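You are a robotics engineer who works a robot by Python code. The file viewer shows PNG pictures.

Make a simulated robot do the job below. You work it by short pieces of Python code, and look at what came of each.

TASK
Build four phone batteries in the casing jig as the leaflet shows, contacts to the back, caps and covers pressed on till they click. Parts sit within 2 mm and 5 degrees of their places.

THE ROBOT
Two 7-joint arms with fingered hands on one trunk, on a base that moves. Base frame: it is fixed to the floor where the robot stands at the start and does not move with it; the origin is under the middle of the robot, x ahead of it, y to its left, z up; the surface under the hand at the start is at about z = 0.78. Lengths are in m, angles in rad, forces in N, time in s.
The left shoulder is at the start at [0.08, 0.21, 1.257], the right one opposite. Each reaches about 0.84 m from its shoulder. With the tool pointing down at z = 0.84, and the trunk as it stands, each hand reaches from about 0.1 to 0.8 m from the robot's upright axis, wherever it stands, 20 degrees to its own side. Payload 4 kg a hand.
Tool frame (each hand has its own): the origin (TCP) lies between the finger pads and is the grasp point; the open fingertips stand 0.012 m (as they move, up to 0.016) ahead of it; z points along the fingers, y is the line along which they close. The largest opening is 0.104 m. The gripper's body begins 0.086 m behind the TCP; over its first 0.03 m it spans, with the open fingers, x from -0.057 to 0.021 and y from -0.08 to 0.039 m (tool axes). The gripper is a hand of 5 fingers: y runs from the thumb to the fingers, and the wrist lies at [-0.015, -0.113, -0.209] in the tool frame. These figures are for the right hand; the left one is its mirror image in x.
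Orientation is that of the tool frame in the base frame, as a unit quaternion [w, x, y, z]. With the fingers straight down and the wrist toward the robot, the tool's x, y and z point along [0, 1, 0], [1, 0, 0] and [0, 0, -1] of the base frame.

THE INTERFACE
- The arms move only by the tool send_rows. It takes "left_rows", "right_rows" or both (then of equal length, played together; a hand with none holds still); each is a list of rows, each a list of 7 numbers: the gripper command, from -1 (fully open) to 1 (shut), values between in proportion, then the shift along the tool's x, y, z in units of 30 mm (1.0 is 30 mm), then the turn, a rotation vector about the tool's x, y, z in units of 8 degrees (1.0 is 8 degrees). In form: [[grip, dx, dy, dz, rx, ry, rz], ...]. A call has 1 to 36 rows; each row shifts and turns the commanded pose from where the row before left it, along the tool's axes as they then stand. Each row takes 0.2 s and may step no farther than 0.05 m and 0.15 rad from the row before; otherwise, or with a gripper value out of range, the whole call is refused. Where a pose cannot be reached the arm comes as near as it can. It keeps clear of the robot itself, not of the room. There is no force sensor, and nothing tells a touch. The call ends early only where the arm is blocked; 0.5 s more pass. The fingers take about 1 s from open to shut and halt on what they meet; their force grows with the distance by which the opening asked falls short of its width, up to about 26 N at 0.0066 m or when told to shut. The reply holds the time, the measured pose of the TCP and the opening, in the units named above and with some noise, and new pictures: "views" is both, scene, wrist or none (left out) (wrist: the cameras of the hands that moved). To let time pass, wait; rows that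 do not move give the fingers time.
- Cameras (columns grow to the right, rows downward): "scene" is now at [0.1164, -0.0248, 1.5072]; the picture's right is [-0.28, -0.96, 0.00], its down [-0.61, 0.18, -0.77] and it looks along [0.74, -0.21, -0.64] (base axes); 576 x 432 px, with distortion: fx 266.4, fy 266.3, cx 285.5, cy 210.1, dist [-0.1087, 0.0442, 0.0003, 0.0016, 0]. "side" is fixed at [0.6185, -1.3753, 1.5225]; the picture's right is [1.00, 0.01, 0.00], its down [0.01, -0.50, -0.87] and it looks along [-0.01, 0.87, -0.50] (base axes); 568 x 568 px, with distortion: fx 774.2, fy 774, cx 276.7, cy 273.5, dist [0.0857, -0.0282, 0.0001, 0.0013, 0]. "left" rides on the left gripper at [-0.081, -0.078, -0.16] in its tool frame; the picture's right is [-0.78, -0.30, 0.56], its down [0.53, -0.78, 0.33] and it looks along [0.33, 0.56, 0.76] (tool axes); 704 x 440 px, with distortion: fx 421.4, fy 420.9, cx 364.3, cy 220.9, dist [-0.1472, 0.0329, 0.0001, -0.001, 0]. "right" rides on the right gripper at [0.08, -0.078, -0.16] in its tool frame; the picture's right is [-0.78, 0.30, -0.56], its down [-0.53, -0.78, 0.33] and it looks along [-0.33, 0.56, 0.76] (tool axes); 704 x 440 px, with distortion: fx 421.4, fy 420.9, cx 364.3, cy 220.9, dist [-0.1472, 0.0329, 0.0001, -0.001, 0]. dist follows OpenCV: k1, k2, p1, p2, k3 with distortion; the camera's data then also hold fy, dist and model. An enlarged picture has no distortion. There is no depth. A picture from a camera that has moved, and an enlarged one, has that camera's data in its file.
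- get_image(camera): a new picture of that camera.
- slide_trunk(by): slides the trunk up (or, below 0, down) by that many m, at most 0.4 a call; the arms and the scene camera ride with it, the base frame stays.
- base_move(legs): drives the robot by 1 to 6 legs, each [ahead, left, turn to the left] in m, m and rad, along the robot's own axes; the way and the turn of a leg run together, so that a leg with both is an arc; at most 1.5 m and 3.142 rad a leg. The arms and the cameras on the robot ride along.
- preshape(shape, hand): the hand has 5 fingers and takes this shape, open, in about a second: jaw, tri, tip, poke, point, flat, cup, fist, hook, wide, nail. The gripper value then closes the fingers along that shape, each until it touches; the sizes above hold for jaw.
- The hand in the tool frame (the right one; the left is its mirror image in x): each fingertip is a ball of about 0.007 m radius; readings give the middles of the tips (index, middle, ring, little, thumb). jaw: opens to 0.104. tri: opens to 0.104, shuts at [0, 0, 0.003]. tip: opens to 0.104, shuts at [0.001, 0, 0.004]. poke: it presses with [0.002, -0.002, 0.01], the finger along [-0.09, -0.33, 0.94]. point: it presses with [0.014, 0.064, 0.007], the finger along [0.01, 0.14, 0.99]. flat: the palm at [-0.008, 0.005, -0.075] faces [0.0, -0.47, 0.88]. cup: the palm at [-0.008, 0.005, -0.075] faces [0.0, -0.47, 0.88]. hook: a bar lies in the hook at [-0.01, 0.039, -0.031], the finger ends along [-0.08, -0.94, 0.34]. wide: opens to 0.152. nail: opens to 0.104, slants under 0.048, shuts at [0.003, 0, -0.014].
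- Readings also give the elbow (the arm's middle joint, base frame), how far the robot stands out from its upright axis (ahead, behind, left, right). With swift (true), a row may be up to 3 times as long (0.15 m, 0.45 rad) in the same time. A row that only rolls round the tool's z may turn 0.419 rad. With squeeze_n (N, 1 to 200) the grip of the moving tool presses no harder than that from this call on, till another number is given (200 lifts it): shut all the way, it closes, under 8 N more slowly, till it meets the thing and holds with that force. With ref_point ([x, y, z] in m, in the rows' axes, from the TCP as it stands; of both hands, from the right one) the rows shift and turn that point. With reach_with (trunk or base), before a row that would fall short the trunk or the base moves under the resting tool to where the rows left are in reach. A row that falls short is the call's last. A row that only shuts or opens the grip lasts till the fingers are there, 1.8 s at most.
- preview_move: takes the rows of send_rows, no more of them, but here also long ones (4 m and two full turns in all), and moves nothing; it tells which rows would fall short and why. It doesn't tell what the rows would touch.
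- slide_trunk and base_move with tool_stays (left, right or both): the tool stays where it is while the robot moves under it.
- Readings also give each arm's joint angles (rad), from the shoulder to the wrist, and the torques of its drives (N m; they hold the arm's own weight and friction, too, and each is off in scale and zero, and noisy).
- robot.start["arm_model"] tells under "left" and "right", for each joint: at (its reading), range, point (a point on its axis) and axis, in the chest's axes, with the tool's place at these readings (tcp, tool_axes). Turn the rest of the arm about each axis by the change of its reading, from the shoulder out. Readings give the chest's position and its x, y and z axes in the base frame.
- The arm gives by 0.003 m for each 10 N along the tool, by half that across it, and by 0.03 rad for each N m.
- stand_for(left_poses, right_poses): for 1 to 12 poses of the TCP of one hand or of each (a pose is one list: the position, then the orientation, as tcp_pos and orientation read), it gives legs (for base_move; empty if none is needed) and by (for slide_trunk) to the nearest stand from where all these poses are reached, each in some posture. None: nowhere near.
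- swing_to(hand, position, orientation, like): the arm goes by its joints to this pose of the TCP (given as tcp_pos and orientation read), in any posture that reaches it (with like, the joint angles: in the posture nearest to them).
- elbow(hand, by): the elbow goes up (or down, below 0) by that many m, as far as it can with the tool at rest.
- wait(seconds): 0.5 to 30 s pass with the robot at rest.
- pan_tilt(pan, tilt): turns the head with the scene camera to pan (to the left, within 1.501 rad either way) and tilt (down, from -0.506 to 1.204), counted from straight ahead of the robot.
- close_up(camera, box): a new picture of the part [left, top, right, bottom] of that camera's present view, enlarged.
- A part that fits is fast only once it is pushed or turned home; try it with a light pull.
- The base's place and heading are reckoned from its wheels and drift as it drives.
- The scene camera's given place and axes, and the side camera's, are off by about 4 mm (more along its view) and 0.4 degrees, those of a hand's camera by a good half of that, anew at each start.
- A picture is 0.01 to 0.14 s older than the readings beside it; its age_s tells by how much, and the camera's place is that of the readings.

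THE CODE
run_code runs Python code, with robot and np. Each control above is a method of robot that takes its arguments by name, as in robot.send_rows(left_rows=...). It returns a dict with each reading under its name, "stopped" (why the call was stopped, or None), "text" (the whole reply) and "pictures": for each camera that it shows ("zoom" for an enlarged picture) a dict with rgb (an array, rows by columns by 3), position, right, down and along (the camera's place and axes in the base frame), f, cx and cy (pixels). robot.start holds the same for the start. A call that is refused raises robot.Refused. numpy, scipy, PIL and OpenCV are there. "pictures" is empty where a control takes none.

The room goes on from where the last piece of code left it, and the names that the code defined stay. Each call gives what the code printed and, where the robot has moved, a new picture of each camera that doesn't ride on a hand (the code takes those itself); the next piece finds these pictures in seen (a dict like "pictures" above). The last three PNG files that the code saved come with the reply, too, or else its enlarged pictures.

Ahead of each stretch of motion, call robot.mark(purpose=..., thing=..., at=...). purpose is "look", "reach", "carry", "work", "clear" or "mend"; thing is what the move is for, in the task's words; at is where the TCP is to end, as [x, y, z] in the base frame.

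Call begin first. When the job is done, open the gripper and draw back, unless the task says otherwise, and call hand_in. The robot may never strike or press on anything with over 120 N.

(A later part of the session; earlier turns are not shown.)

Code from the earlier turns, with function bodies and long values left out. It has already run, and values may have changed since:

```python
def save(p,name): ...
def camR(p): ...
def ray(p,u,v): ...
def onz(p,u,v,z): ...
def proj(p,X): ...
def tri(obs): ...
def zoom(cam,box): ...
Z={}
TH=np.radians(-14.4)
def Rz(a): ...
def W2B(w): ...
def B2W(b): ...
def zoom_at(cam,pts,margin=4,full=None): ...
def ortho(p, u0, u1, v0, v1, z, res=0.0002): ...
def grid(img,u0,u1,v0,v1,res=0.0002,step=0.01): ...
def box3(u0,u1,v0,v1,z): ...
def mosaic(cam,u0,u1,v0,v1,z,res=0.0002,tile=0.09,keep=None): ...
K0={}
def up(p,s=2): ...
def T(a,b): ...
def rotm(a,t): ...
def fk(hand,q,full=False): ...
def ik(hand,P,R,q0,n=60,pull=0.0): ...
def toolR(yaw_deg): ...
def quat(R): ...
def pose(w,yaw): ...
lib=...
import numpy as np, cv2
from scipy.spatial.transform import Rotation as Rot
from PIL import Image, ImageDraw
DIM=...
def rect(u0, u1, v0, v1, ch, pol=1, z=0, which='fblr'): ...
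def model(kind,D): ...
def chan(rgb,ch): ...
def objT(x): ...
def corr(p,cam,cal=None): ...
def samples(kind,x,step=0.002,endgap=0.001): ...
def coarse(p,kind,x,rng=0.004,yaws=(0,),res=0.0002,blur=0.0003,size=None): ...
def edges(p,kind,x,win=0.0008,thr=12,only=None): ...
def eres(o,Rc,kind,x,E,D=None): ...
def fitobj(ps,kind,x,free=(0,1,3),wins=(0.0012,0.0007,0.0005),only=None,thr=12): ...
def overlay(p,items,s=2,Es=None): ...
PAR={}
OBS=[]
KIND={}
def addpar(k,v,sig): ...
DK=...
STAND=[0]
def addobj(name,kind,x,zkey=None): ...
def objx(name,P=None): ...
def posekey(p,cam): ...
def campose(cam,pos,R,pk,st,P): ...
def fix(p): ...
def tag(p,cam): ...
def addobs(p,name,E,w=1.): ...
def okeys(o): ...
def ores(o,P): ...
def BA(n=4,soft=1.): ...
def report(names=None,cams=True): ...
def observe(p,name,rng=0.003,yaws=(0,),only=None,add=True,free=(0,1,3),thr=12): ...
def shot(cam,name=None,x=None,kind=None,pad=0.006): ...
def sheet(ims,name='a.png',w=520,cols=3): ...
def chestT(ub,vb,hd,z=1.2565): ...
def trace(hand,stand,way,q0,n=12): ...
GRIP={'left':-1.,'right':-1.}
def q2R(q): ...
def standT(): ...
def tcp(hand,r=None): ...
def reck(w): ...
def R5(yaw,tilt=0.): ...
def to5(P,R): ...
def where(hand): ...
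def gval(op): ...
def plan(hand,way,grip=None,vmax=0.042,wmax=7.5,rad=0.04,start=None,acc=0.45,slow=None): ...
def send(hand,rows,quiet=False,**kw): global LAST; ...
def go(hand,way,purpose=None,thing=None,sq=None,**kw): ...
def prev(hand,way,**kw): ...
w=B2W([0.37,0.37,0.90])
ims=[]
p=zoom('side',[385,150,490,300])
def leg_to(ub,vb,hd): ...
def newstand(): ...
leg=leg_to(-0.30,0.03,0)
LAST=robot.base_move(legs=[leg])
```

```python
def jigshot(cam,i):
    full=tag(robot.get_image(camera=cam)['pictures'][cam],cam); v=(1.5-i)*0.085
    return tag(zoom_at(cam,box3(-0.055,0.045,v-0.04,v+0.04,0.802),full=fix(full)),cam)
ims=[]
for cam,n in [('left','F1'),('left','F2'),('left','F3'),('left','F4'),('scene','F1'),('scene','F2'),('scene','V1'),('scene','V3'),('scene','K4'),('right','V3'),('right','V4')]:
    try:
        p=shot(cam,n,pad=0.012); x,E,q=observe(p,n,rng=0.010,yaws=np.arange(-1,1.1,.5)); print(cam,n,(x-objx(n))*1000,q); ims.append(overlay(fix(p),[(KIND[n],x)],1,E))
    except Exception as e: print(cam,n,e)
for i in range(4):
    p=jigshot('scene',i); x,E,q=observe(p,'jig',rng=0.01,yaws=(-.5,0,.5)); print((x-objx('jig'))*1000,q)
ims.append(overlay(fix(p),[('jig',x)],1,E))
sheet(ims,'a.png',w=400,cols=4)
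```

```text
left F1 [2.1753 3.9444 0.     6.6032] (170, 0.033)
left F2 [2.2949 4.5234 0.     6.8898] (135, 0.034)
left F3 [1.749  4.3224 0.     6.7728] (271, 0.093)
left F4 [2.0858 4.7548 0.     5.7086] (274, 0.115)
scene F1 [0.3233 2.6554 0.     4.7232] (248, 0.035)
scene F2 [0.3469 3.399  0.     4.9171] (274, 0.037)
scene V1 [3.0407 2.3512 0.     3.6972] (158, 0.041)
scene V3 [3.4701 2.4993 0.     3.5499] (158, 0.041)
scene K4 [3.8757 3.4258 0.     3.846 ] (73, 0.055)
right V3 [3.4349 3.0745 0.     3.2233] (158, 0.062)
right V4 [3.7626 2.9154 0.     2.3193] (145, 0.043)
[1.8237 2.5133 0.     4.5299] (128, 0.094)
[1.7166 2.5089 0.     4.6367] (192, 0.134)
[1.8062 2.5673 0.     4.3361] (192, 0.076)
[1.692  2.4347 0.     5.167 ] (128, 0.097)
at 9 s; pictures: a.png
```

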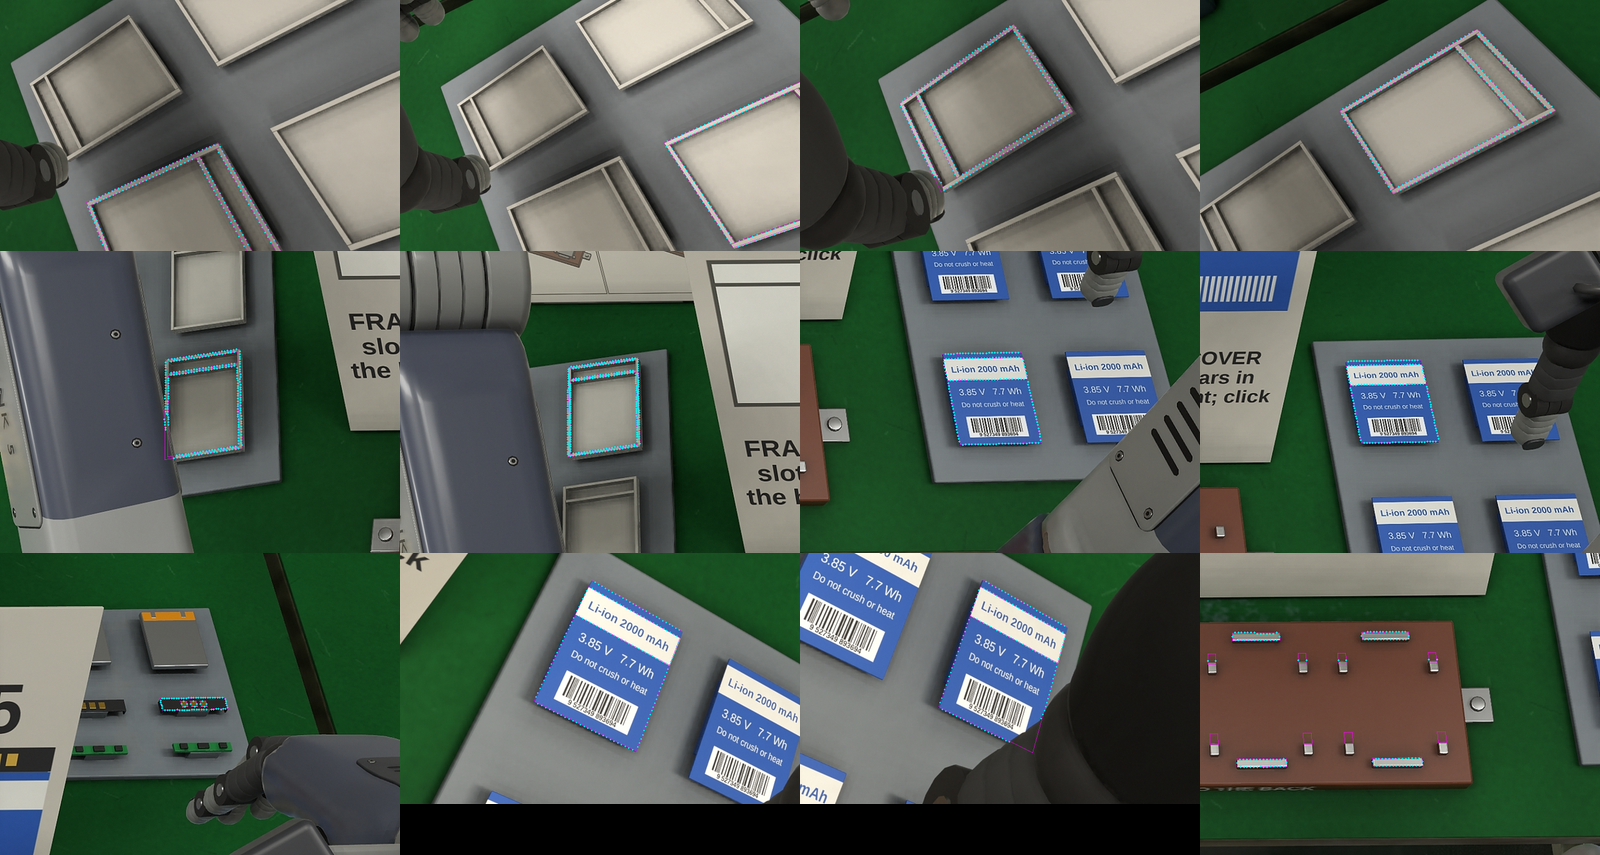

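```python
lib=lib.replace("e+=rect(s*D['pu']-D['pl']/2,s*D['pu']+D['pl']/2,","e+=rect(D['po']+s*D['pu']-D['pl']/2,D['po']+s*D['pu']+D['pl']/2,")
_D=dict(DIM); exec(lib); DIM.update(_D); DIM['po']=-0.0063; DK['jig'].append('po'); addpar(('D','po'),-0.0063,0.002)
for k,v in dict(pu=0.027,pl=0.007).items(): DIM[k]=PAR[('D',k)]=v
OBS[:]=[o for o in OBS if o['name']!='jig']
for cam in ['left','right','scene','side']:
    for p in K0[cam][:3]: observe(p,'jig',rng=0.004)
for p in K0['sc2_jig']: observe(p,'jig',rng=0.004)
for i in range(4):
    p=jigshot('scene',i); x,E,q=observe(p,'jig',rng=0.01,yaws=(-.5,0,.5))
overlay(fix(p),[('jig',x)],1,E).save('a.png')
BA(10,soft=40); report(['jig','F1','F2','F3','F4','V3','K4']); print(where('left'))
```

```text
scene [-2.1 -0.8  1.5 -7.6  0.3 -0.2] +- [1.2 1.1 1.3 1.3 1.4 1.4]
side [ 0.4 -1.1 -2.7  2.1 -1.  -1.9] +- [2.3 1.5 1.7 0.6 1.4 1.1]
left [-0.7 -0.4  1.1  0.9 -3.3 -0.1] +- [1.1 0.9 1.3 1.8 1.4 1.6]
right [-1.6 -1.7  2.4  2.9  4.3  1.4] +- [1.  1.  1.3 1.9 1.6 1.5]
{'pitch': 85.0, 'su': np.float64(42.01), 'sl': np.float64(31.24), 'st': np.float64(5.12), 'pv': np.float64(29.5), 'pu': np.float64(26.98), 'pl': np.float64(7.05), 'pw': np.float64(5.23), 'fL': np.float64(76.92), 'fW': np.float64(51.89), 'fw': np.float64(1.86), 'fs': np.float64(11.03), 'fH': 6.5, 'cL': np.float64(59.48), 'cW': np.float64(45.99), 'co': np.float64(9.46), 'bL': np.float64(7.98), 'bW': np.float64(46.62), 'kL': np.float64(12.17), 'kW': np.float64(54.73), 'gp': np.float64(8.0), 'gw': np.float64(5.12), 'gl': np.float64(5.99), 'go': np.float64(-0.27), 'vL': np.float64(64.53), 'vW': np.float64(54.72), 'vb0': np.float64(12.91), 'vb1': np.float64(28.56), 'po': np.float64(-6.05)}
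stand [-2.5 -2.3 -4.3]
jig [ -4.2   2.2 802.5] -0.01 +- [0.6 0.7 1.5] [('sc', 259, 0.05), ('sc', 174, 0.07), ('sc', 168, 0.14), ('sc', 252, 0.09), ('sc', 252, 0.13), ('sc', 168, 0.09)]
F1 [ 87.3 321.1 801.3] 9.19 +- [0.7 0.7 1.6] [('le', 274, 0.03), ('sc', 148, 0.06), ('sc', 274, 0.07), ('le', 170, 0.02), ('sc', 248, 0.05)]
F2 [187.5 334.  801.3] 9.18 +- [0.8 0.8 1.6] [('le', 274, 0.02), ('sc', 184, 0.05), ('sc', 274, 0.04), ('le', 135, 0.02), ('sc', 274, 0.08)]
F3 [ 69.9 397.7 801.3] 193.62 +- [0.8 0.7 1.6] [('sc', 274, 0.07), ('le', 271, 0.02)]
F4 [169.  419.5 801.3] 9.19 +- [0.9 0.8 1.6] [('le', 182, 0.02), ('sc', 274, 0.04), ('le', 274, 0.02)]
V3 [ 115.6 -289.1  796.6] 0.76 +- [0.8 0.8 1.5] [('ri', 160, 0.03), ('si', 160, 0.04), ('sc', 158, 0.05), ('ri', 158, 0.02)]
K4 [ 369.4 -389.7  796.4] 0.83 +- [1.  1.1 1.5] [('si', 80, 0.06), ('sc', 77, 0.12), ('sc', 73, 0.08)]
[ 68.94 391.93 900.6   98.77  -0.11  -0.01]
at 9 s; pictures: a.png
```

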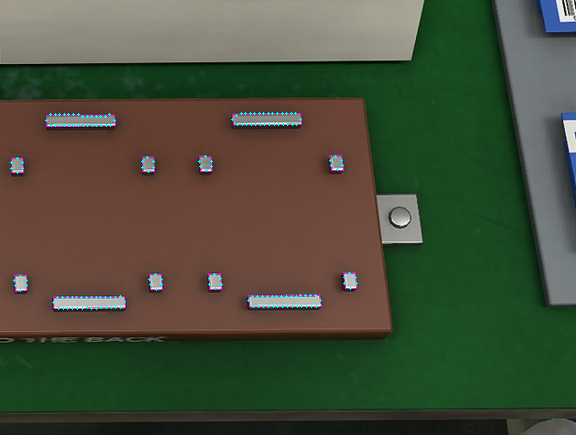

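```python
def objpt(x,d): 
    return np.array(x[:3])+Rz(x[3])@np.array(d,float)
def tips(hand,r=None):
    r=r or LAST; P,R=tcp(hand,r); return B2W(np.array(r[hand+'_fingertips'])@R.T+P)
def drawtips(im,p,hand,s,idx=(0,1,4),rad=0.007):
    d=ImageDraw.Draw(im,'RGBA')
    for t in tips(hand)[list(idx)]:
        X=W2B(t); c=(proj(p,X)[0]+.5)*s-.5; rr=rad*p['f']/((X-p['position'])@p['along'])*s
        d.ellipse([c[0]-rr,c[1]-rr,c[0]+rr,c[1]+rr],outline=(255,255,0,200))
    return im
x=objx('F3'); g=objpt(x,[-0.003,0,0]); g[2]=x[2]+0.0021; yaw=np.degrees(x[3])-90
go('left',[(g[0],g[1],g[2]+0.022,yaw)],'reach','frame')
print(g*1000,yaw)
ims=[]
for n in ['F3','F4']:
    p=shot('left',n,pad=0.02); x,E,q=observe(p,n,rng=0.003); print(n,(x-objx(n))*1000,q)
    if n=='F3': drawtips(overlay(fix(p),[(KIND[n],x)],2,E),fix(p),'left',2).save('a.png')
p=shot('side','F3',pad=0.02); drawtips(overlay(fix(p),[('frame',objx('F3'))],2),fix(p),'left',2).save('b.png')
BA(6,soft=10); report(['F3','F1']); print(where('left'))
```

```text
left 4 rows t=9.7 [ 72.54 398.1  824.8  103.58   0.11   0.23] open 0.0679 elb [-0.2   0.23  0.96] q [-0.    0.13  0.19  1.64 -0.68 -1.76  1.49] chest z 1.256
[ 72.8297 398.4465 803.3969] 103.62228582362718
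F3 [ 1.4883 -0.4258  0.     -2.9955] (196, 0.133)
F4 [ 0.7782 -1.027   0.     -4.0645] (274, 0.12)
scene [-1.6 -0.6  1.7 -7.4  0.2  0. ] +- [1.2 1.  1.3 1.3 1.4 1.4]
side [ 0.5 -0.8 -3.2  2.  -1.1 -1.9] +- [2.3 1.5 1.7 0.6 1.4 1.1]
left [-0.8 -0.6  1.   0.8 -2.4 -0.8] +- [1.1 0.9 1.3 1.8 1.3 1.6]
right [-1.5 -1.4  2.7  2.7  4.4  1.5] +- [1.  1.  1.3 1.9 1.6 1.5]
{'pitch': 85.0, 'su': np.float64(42.02), 'sl': np.float64(31.24), 'st': np.float64(5.11), 'pv': np.float64(29.5), 'pu': np.float64(26.99), 'pl': np.float64(7.04), 'pw': np.float64(5.22), 'fL': np.float64(77.05), 'fW': np.float64(51.98), 'fw': np.float64(1.86), 'fs': np.float64(11.05), 'fH': 6.5, 'cL': np.float64(59.49), 'cW': np.float64(46.0), 'co': np.float64(9.46), 'bL': np.float64(7.98), 'bW': np.float64(46.63), 'kL': np.float64(12.17), 'kW': np.float64(54.74), 'gp': np.float64(8.0), 'gw': np.float64(5.12), 'gl': np.float64(5.99), 'go': np.float64(-0.27), 'vL': np.float64(64.54), 'vW': np.float64(54.72), 'vb0': np.float64(12.91), 'vb1': np.float64(28.57), 'po': np.float64(-6.05)}
stand [-2.5 -2.4 -3.7]
F3 [ 70.4 397.9 800.4] 193.6 +- [0.7 0.7 1.6] [('sc', 274, 0.11), ('le', 271, 0.03), ('le', 196, 0.08)]
F1 [ 87.8 321.1 800.4] 9.2 +- [0.7 0.7 1.6] [('le', 274, 0.03), ('sc', 148, 0.06), ('sc', 274, 0.08), ('le', 170, 0.03), ('sc', 248, 0.06)]
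[ 72.37 398.04 824.8  103.61   0.11   0.23]
at 10 s; pictures: scene, side, a.png, b.png
```

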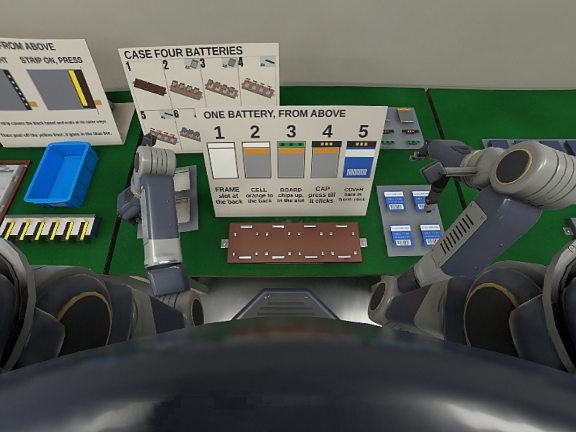

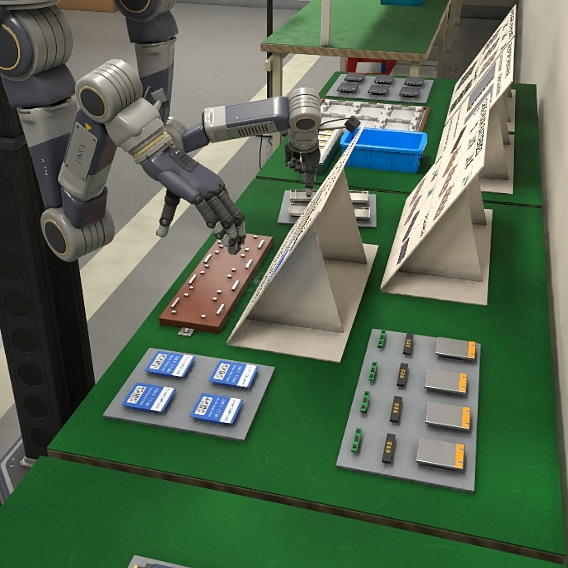

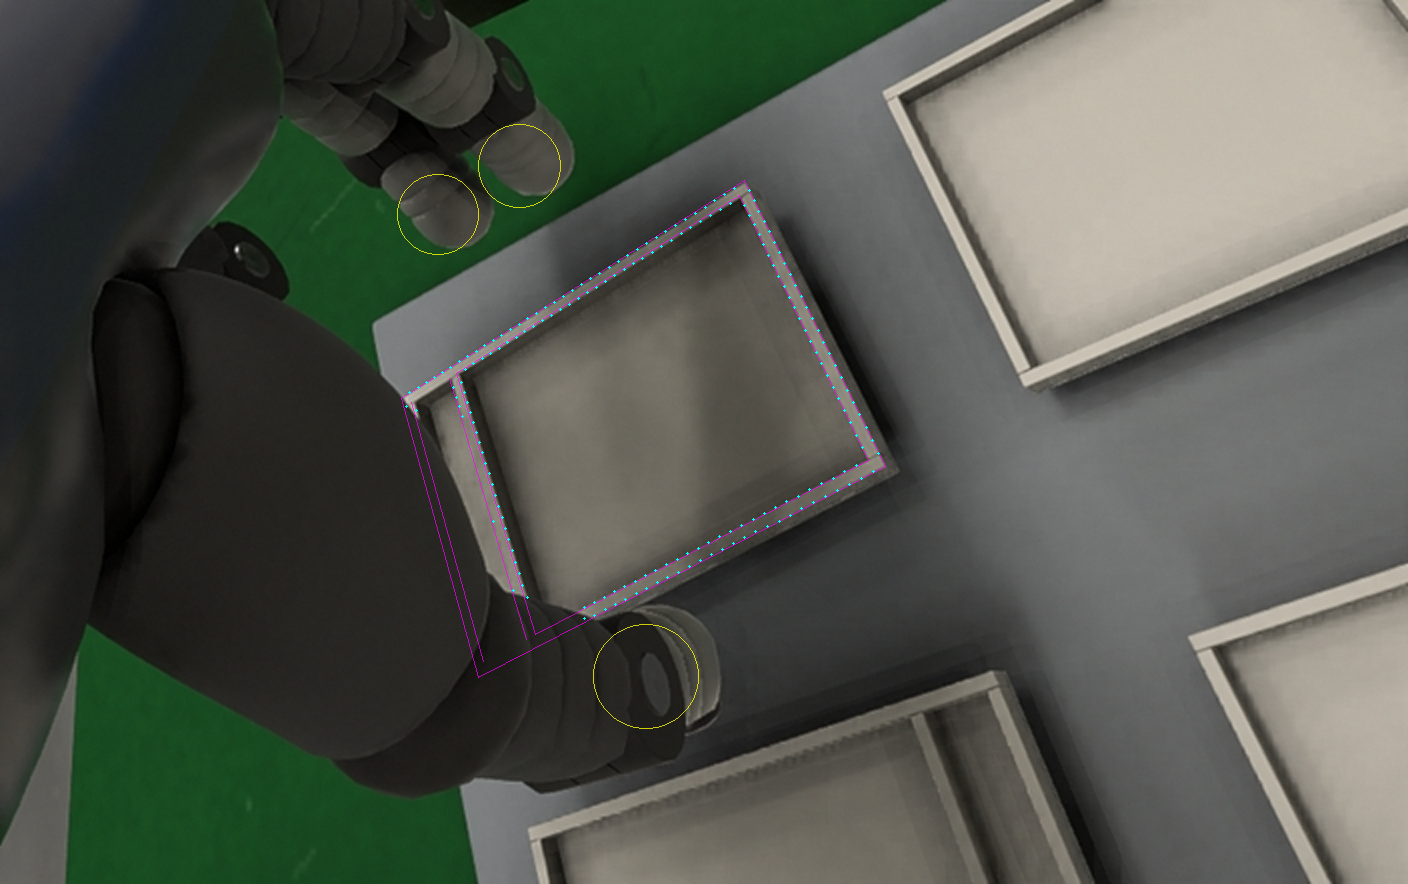

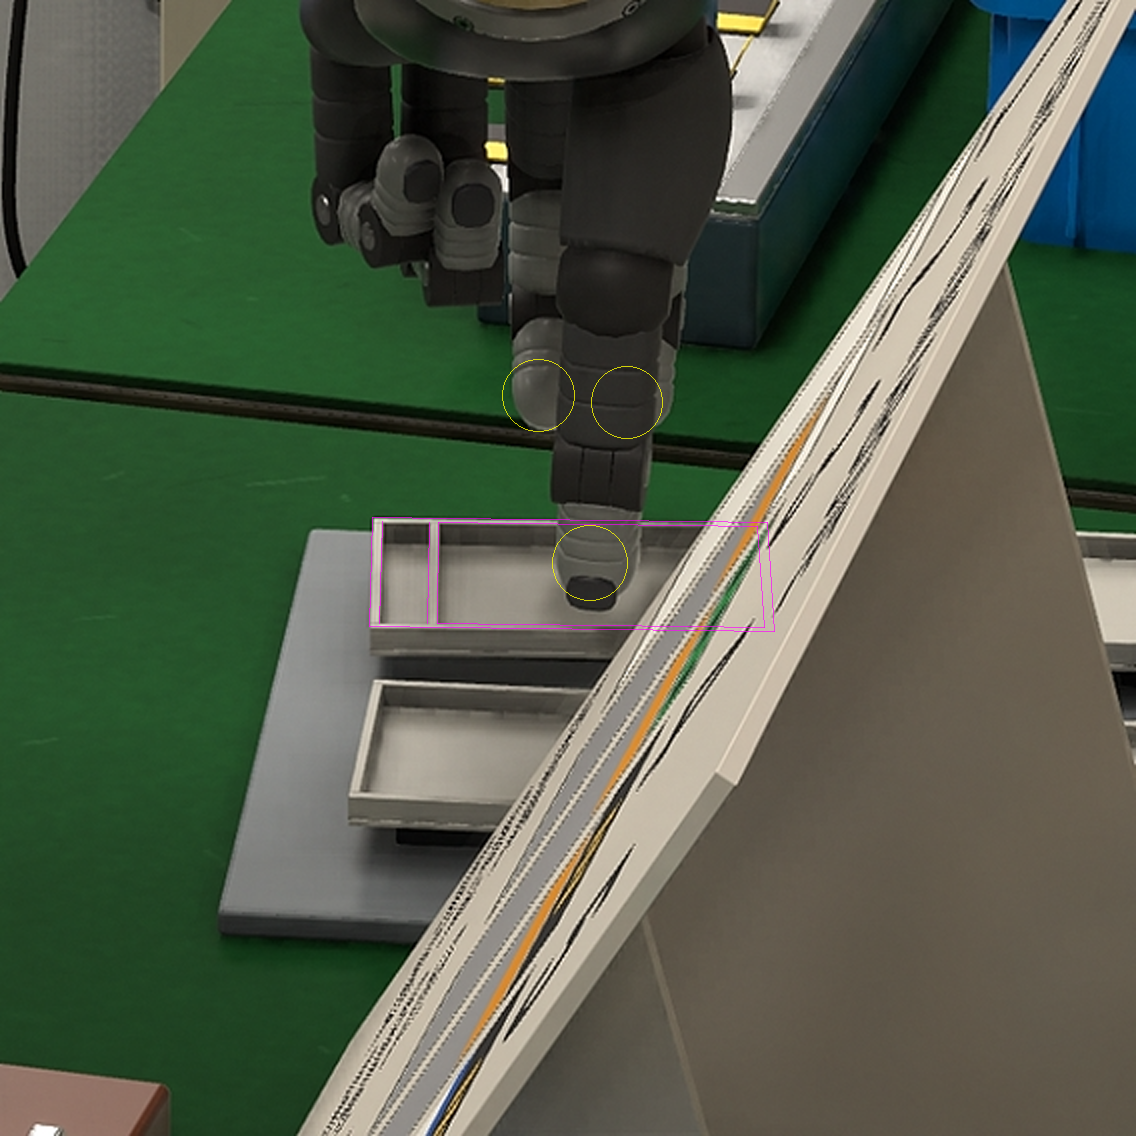

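```python
def grip(hand,g,n=1,sq=None,quiet=False):
    return send(hand,[[g,0,0,0,0,0,0]]*n,quiet=quiet,**({'squeeze_n':sq} if sq else {}))
x=objx('F3'); g=objpt(x,[-0.003,0,0]); g[2]=x[2]+0.0020; yaw=np.degrees(x[3])-90
rows=plan('left',[(*g,yaw)],acc=0.15)+[[1.,0,0,0,0,0,0]]
robot.mark(purpose='reach',thing='frame',at=reck(g)); send('left',rows,squeeze_n=6)
print(LAST['left_fingertips']); print(tips('left')[[0,1,4]]*1000)
p=shot('left','F3',pad=0.015); x,E,q=observe(p,'F3',rng=0.004,yaws=(-2,-1,0,1,2),add=False,free=(0,1,2,3)); print((x-objx('F3'))*1000,q)
drawtips(overlay(fix(p),[('frame',x)],2,E),fix(p),'left',2).save('a.png')
p=shot('side','F3',pad=0.02); drawtips(overlay(fix(p),[('frame',x)],2),fix(p),'left',2).crop((250,350,900,850)).save('b.png')
```

```text
left 5 rows t=12.1 [ 74.24 398.41 801.9  103.38   0.11   0.12] open 0.0475 elb [-0.21  0.23  0.96] q [ 0.    0.12  0.19  1.58 -0.67 -1.7   1.53] chest z 1.256
[[-0.0084, 0.031, 0.0042], [0.0087, 0.0307, 0.004], [0.0241, -0.007, -0.0573], [0.0358, -0.0079, -0.0632], [-0.0001, -0.033, 0.0031]]
[[ 75.2273 430.5029 797.6209]
 [ 58.6615 426.2533 797.8555]
 [ 81.9692 366.3227 798.8663]]
[-0.6921 -1.12    1.8383 -0.7546] (125, 0.045)
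at 12 s; pictures: scene, side, a.png, b.png
```

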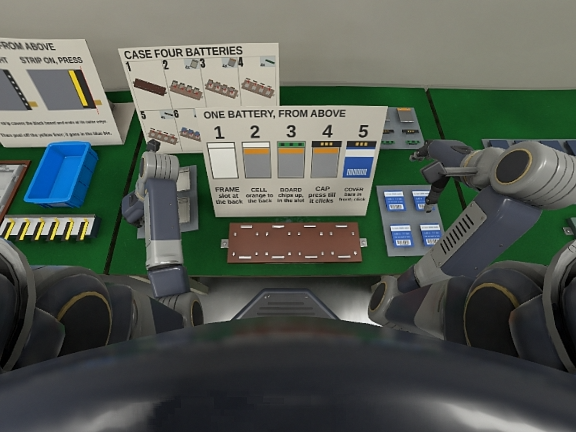

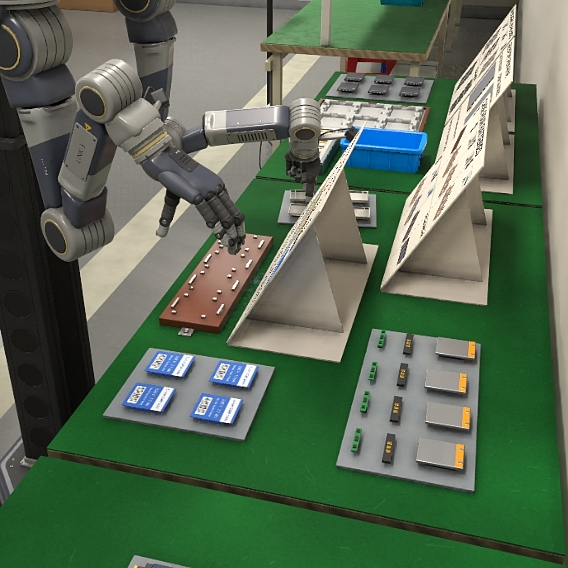

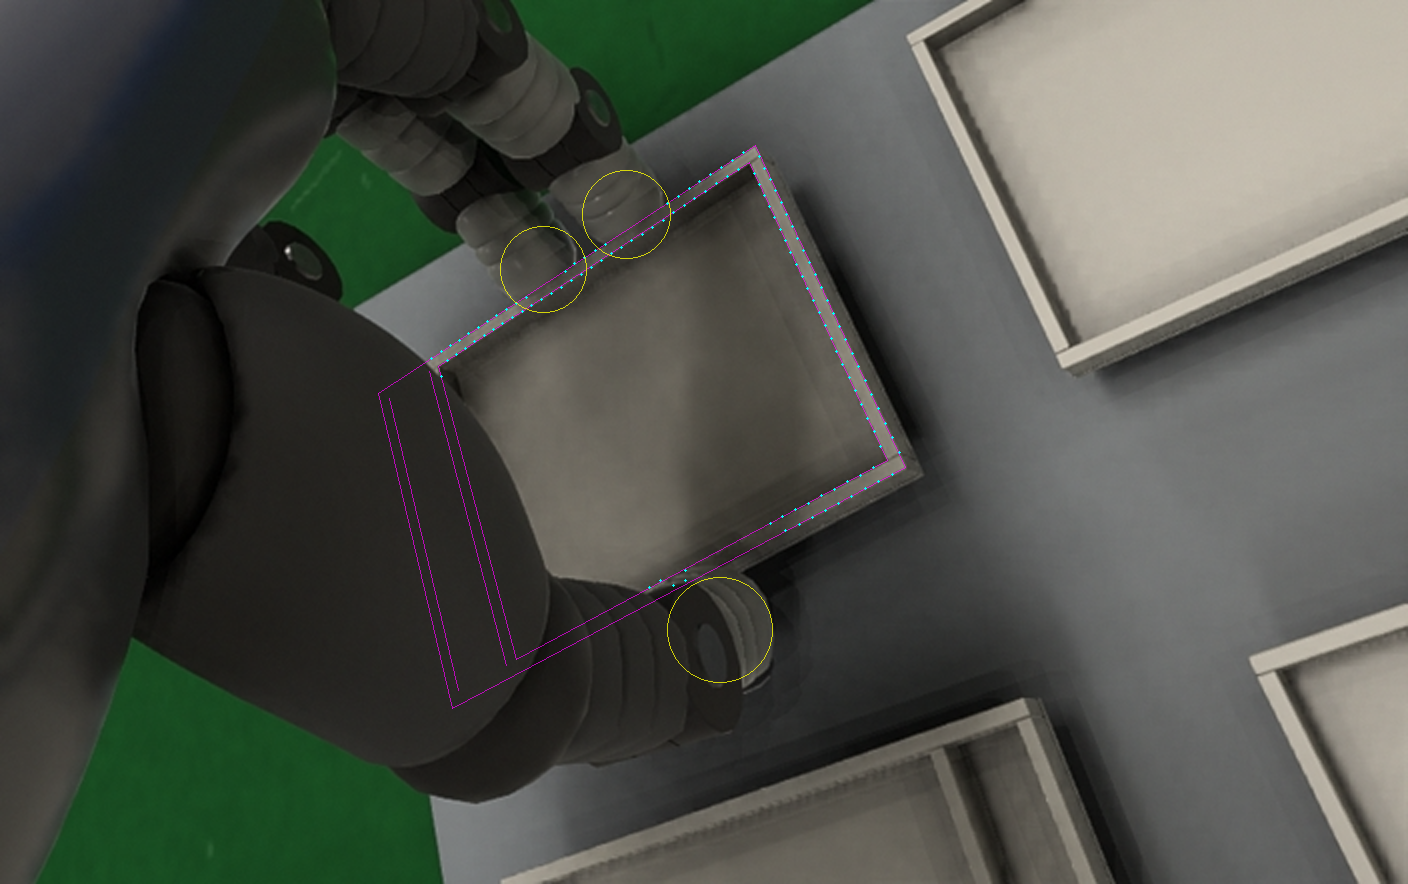

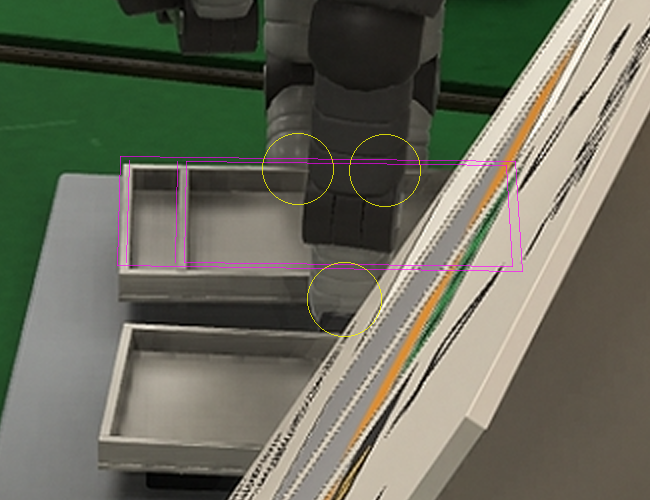

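```python
sc=fix(dict(tag(Z['sc_jig'],'scene'),st=0)); sd=fix(tag(Z['sd_jig'],'side'))
for n,a,b in [('FL',(44,281),(299,74)),('FR',(524,267),(37,428)),('BR',(501,132),(278,463)),('BL',(68,144),(498,98))]:
    X,e=tri([(sc,*a),(sd,*b)]); print(n,B2W(X)*1000,e[0]*1000)
p=fix(jigshot('side',3)); im=overlay(p,[('jig',objx('jig')),('jig',objx('jig')-[0,0,0.004,0])],3); im.crop((300,450,1400,1300)).save('a.png')
def nest(i): 
    j=objx('jig'); return np.r_[objpt(j,[0,(1.5-i)*0.085,0]),j[3]]
n0=nest(0)
way=[(g[0],g[1],0.86,yaw),(0.0,0.27,0.875,10),(n0[0]-0.003,n0[1],0.86,-90),(n0[0]-0.003,n0[1],0.822,-90)]
prev('left',way,rad=0.03)
```

```text
FL [-57.7981 175.8792 795.7399] 0.907555540122978
FR [ -58.4286 -171.6407  794.7274] 0.4024542936163763
BR [  50.6388 -172.7726  796.7253] 0.13716517702682138
BL [ 50.1474 176.4428 796.7212] 0.2870589569471536
30 every row is in reach
left fingertips at the last pose, as now bent (base frame): [[0.511, 0.0, 0.817], [0.529, -0.004, 0.817], [0.553, 0.028, 0.878], [0.564, 0.027, 0.884], [0.536, 0.06, 0.819]]
at 12 s; pictures: scene, side, a.png
```

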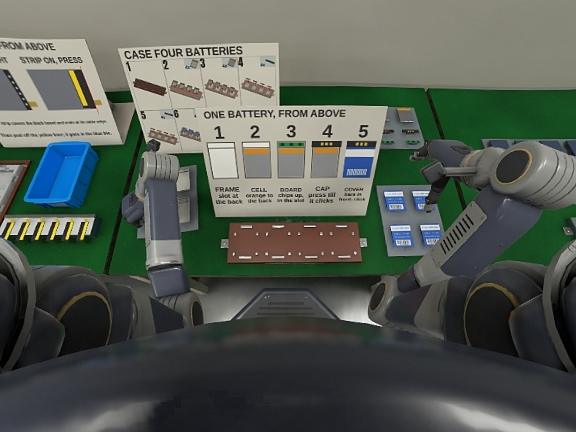

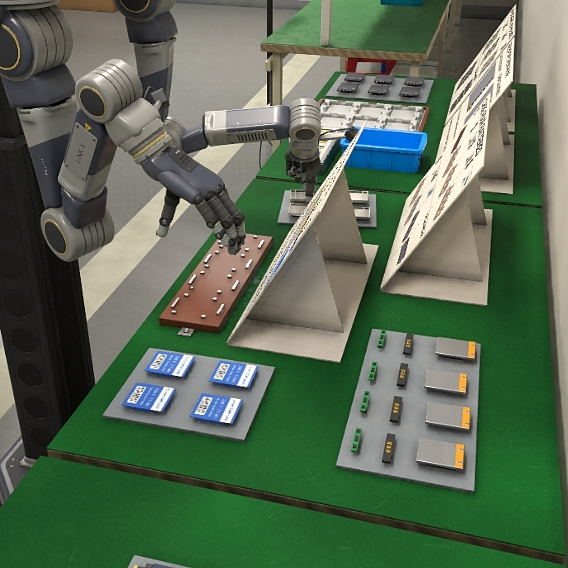

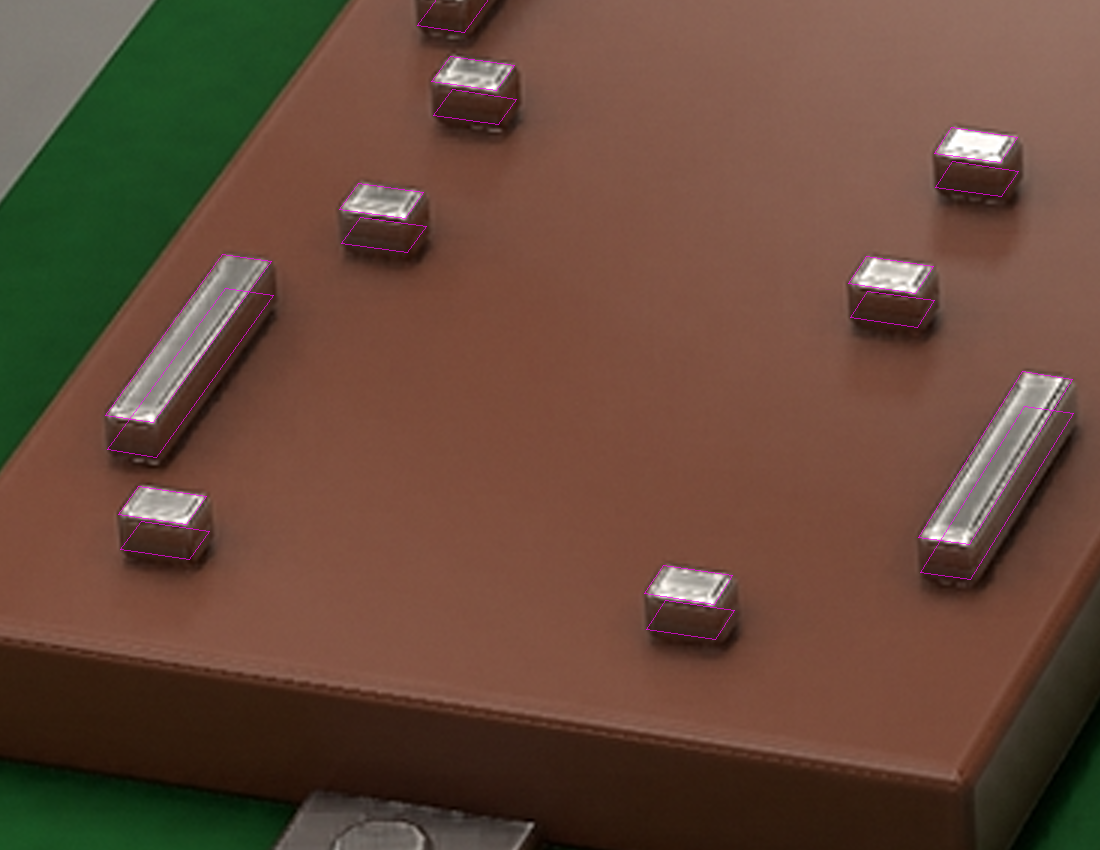

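```python
way[-1]=(n0[0]-0.003,n0[1],0.817,-90)
go('left',way,'carry','frame',rad=0.03)
def inhand(hand,x,r=None):
    P,R=tcp(hand,r); Ro,to=objT(x); return R.T@Ro,R.T@(to-P)
def fromhand(hand,rel):
    P,R=tcp(hand); Ro=Rz(TH).T@R@rel[0]; yaw=np.arctan2(Ro[1,0],Ro[0,0]); rv=Rot.from_matrix(Rz(-yaw)@Ro).as_rotvec()
    return np.r_[B2W(P+R@rel[1]),yaw,rv[0],rv[1]]
x=np.r_[n0[0],n0[1],0.8155,0,0,0]
ps={c:shot(c,x=x,kind='frame',pad=0.014) for c in('left','scene','side')}
ims=[]
for c,p in ps.items():
    xx=coarse(fix(p),'frame',x[:4],rng=0.004,yaws=np.radians([-1,0,1])); xx,Es,q=fitobj([fix(p)],'frame',xx); print(c,xx*1000,q)
    xj,E,q=observe(p,'jig',rng=0.003,add=False); print('  jig',(xj-objx('jig'))*1000,q)
    ims.append(overlay(fix(p),[('frame',xx),('jig',xj)],2,np.vstack([Es[0],E])))
for i,n in zip(ims,'abc'): i.save(n+'.png')
```

```text
left 30 rows t=18.5 [ -8.15 129.42 816.4  -89.59  -0.04   0.34] open 0.0471 elb [-0.27  0.36  0.99] q [-1.3  -0.41  1.01  1.87  0.94 -1.42 -1.23] chest z 1.2559
left [ -2.2748 132.3876 815.5     15.6009] (123, 0.106)
  jig [ 0.0402 -0.4675  0.      2.3429] (54, 0.059)
scene [ -1.3189 131.0871 815.5      4.4025] (105, 0.061)
  jig [ 0.6137 -0.4875  0.      0.7118] (124, 0.133)
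side [ -0.8822 128.9311 815.5      5.5537] (150, 0.112)
  jig [-0.0557 -0.0273  0.     -3.472 ] (156, 0.144)
at 19 s; pictures: scene, side, a.png, b.png, c.png
```

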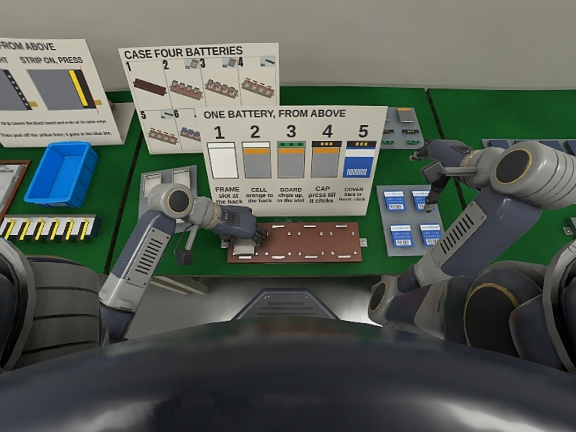

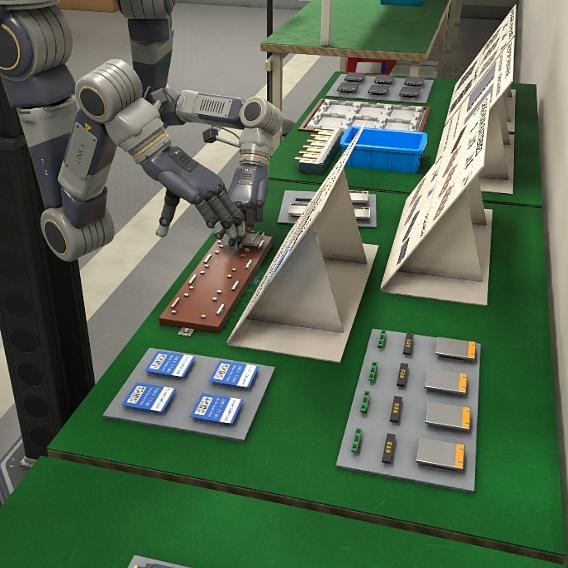

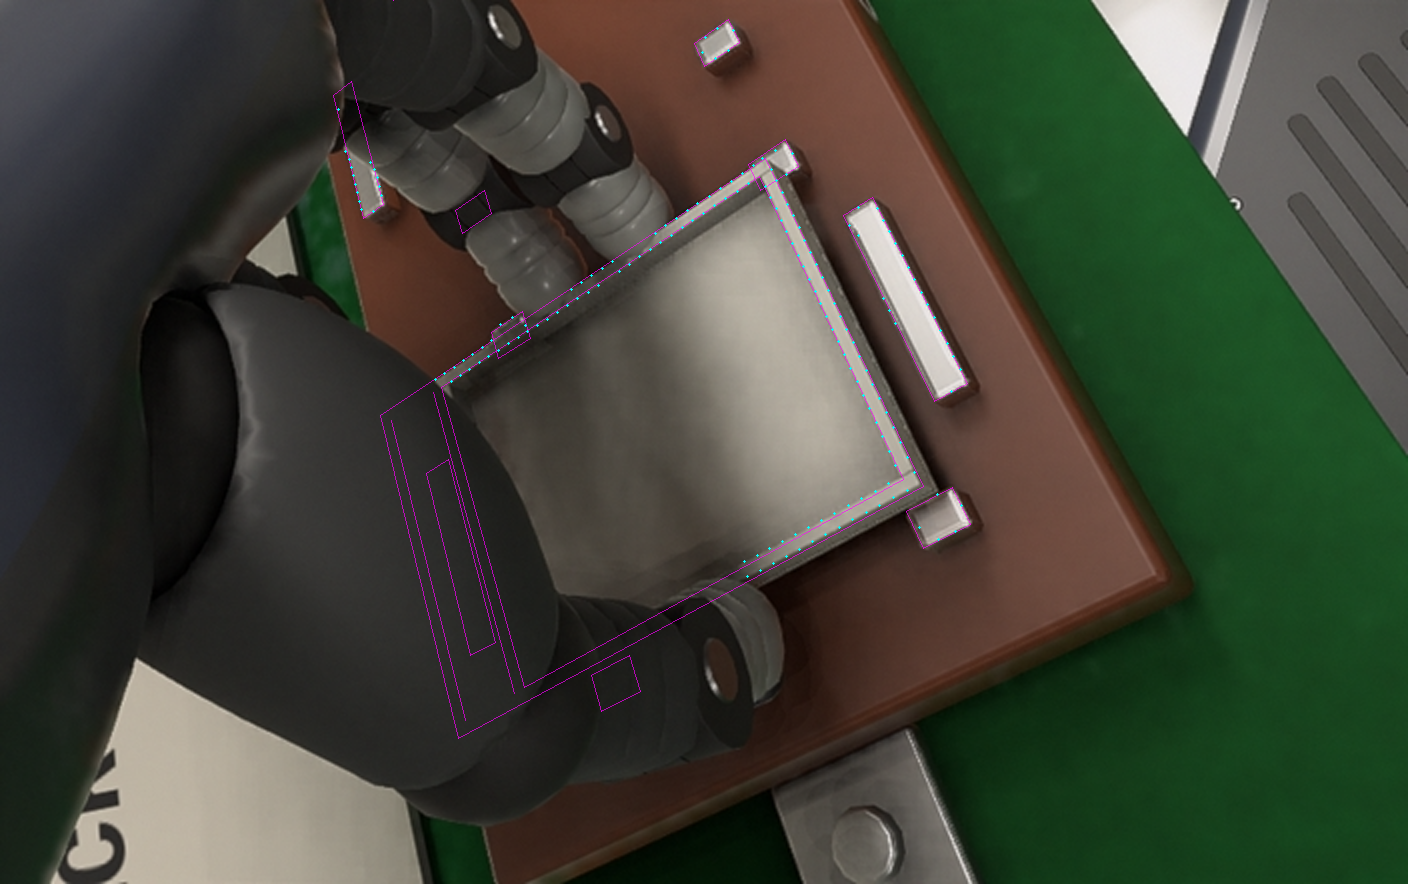

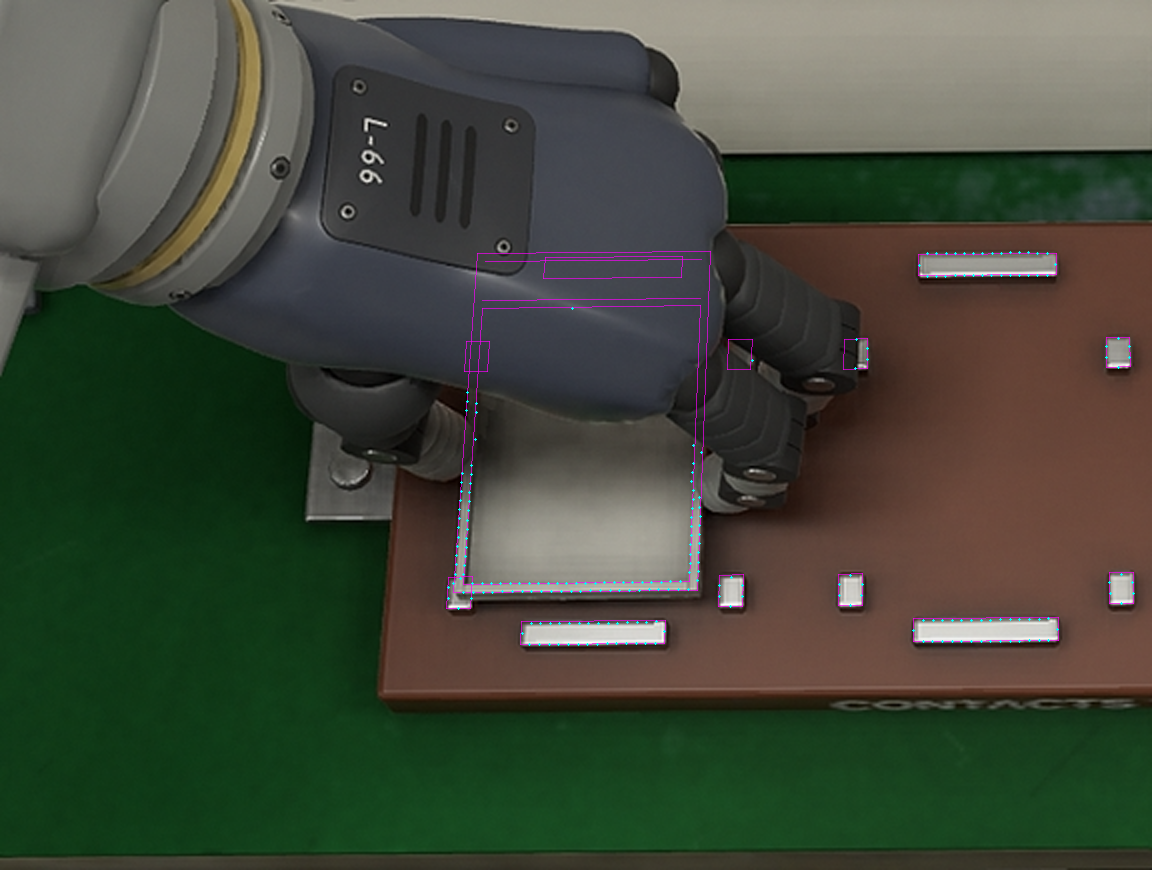

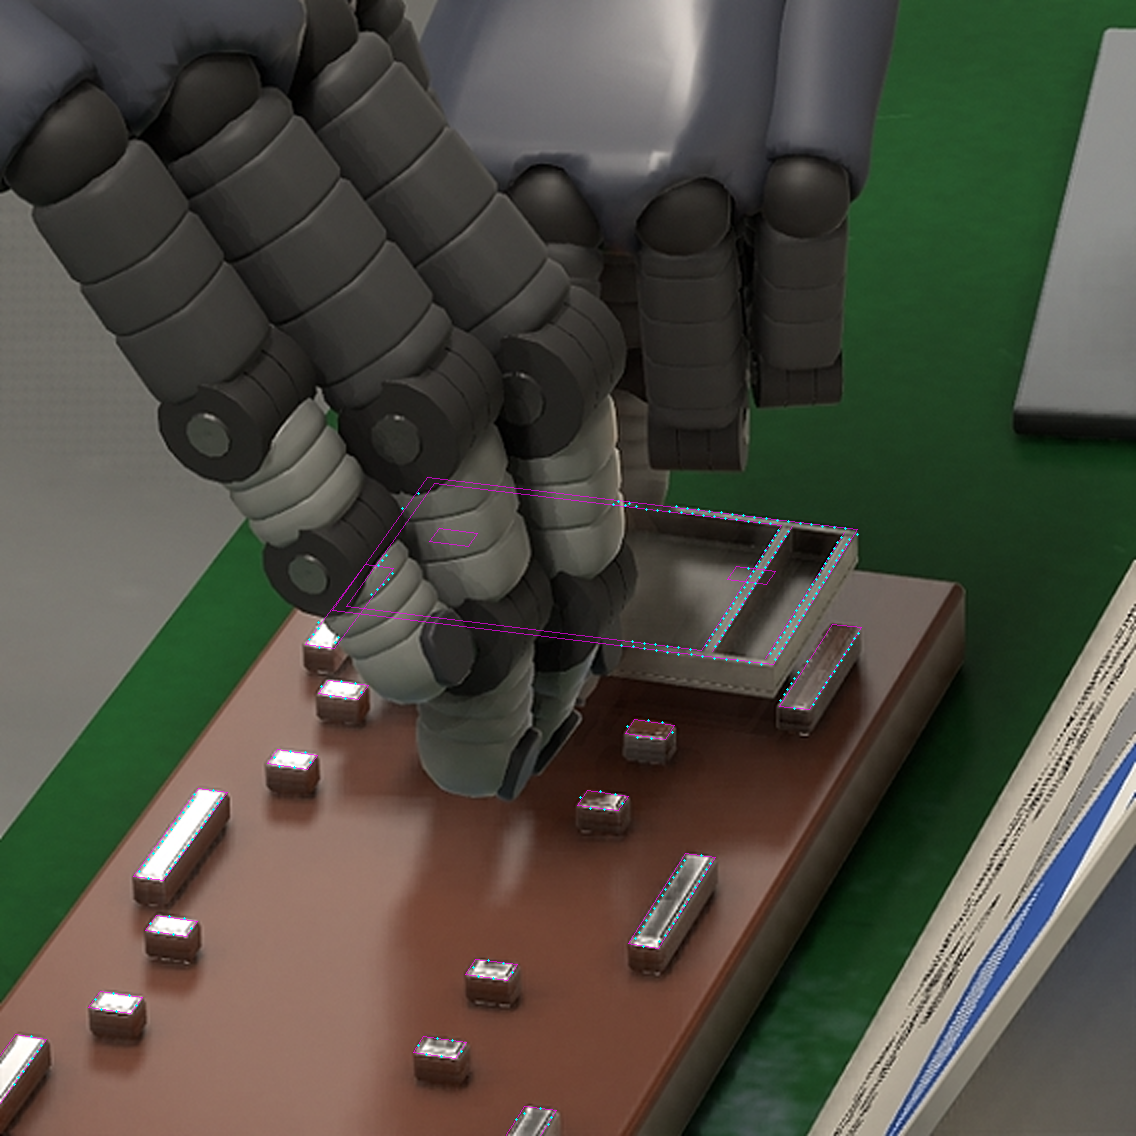

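```python
for c,p in ps.items():
    if c!='side': observe(p,'jig',rng=0.003)
p=jigshot('left',1); print(observe(p,'jig',rng=0.003)[2])
p=jigshot('left',2); print(observe(p,'jig',rng=0.003)[2])
BA(6,soft=10); report(['jig','F1'])
x=np.r_[-0.0013,0.131,0.8145,0.005,0,0]
x,Es,q=fitobj([fix(p) for p in ps.values()],'frame',x,free=range(6),wins=(0.002,0.0012,0.0007,0.0005)); print(x*1000,q,nest(0)*1000,where('left'))
print([np.median(np.abs(eres(fix(p)['position'],camR(fix(p)),'frame',x,E))).round(2) for p,E in zip(ps.values(),Es)])
xl,_,q=fitobj([fix(ps['left'])],'frame',x,free=range(6)); print('left only',xl*1000,q)
print(inhand('left',x)[1]*1000, LAST['left_fingertips'])
```

```text
(119, 0.065)
(163, 0.046)
scene [-1.5 -0.5  1.8 -7.5 -0.  -0.2] +- [1.1 1.  1.3 1.1 1.4 1.3]
side [ 0.9 -0.6 -3.3  2.  -1.3 -2. ] +- [2.3 1.5 1.5 0.6 1.4 1.1]
left [-0.9 -0.3  1.   1.3 -1.9 -0.6] +- [0.9 0.6 1.2 1.3 1.2 1.4]
right [-1.4 -1.3  2.8  3.   4.3  1.2] +- [1.  0.9 1.3 1.9 1.6 1.5]
{'pitch': 85.0, 'su': np.float64(42.03), 'sl': np.float64(31.23), 'st': np.float64(5.14), 'pv': np.float64(29.5), 'pu': np.float64(27.0), 'pl': np.float64(7.06), 'pw': np.float64(5.22), 'fL': np.float64(77.04), 'fW': np.float64(51.97), 'fw': np.float64(1.86), 'fs': np.float64(11.05), 'fH': 6.5, 'cL': np.float64(59.49), 'cW': np.float64(46.0), 'co': np.float64(9.46), 'bL': np.float64(7.99), 'bW': np.float64(46.63), 'kL': np.float64(12.17), 'kW': np.float64(54.74), 'gp': np.float64(8.0), 'gw': np.float64(5.12), 'gl': np.float64(5.99), 'go': np.float64(-0.27), 'vL': np.float64(64.55), 'vW': np.float64(54.73), 'vb0': np.float64(12.91), 'vb1': np.float64(28.57), 'po': np.float64(-6.05)}
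stand [-2.5 -2.2 -3.9]
jig [ -4.    1.8 802.1] 0.01 +- [0.5 0.5 1.5] [('sc', 252, 0.14), ('sc', 168, 0.09), ('le', 54, 0.07), ('sc', 124, 0.15), ('le', 119, 0.05), ('le', 163, 0.06)]
F1 [ 87.7 321.1 800.4] 9.18 +- [0.5 0.5 1.6] [('le', 274, 0.03), ('sc', 148, 0.05), ('sc', 274, 0.07), ('le', 170, 0.02), ('sc', 248, 0.06)]
[ -1.757  131.8049 814.0426   8.466    3.1296  12.2829] (380, 0.069) [ -4.0684 129.2763 802.1119   0.1925] [ -8.15 129.63 816.4  -89.61  -0.04   0.34]
[np.float64(0.05), np.float64(0.07), np.float64(0.1)]
left only [ -1.1451 130.5115 811.1538  -0.8636 -26.1217  27.9236] (130, 0.034)
[ 6.4135 -2.1145  2.3654] [[-0.009, 0.0301, 0.0044], [0.0095, 0.0302, 0.0041], [0.025, -0.005, -0.0643], [0.0376, -0.0062, -0.069], [-0.0001, -0.033, 0.0031]]
at 19 s; pictures: 258_zoom.png, 260_zoom.png
```

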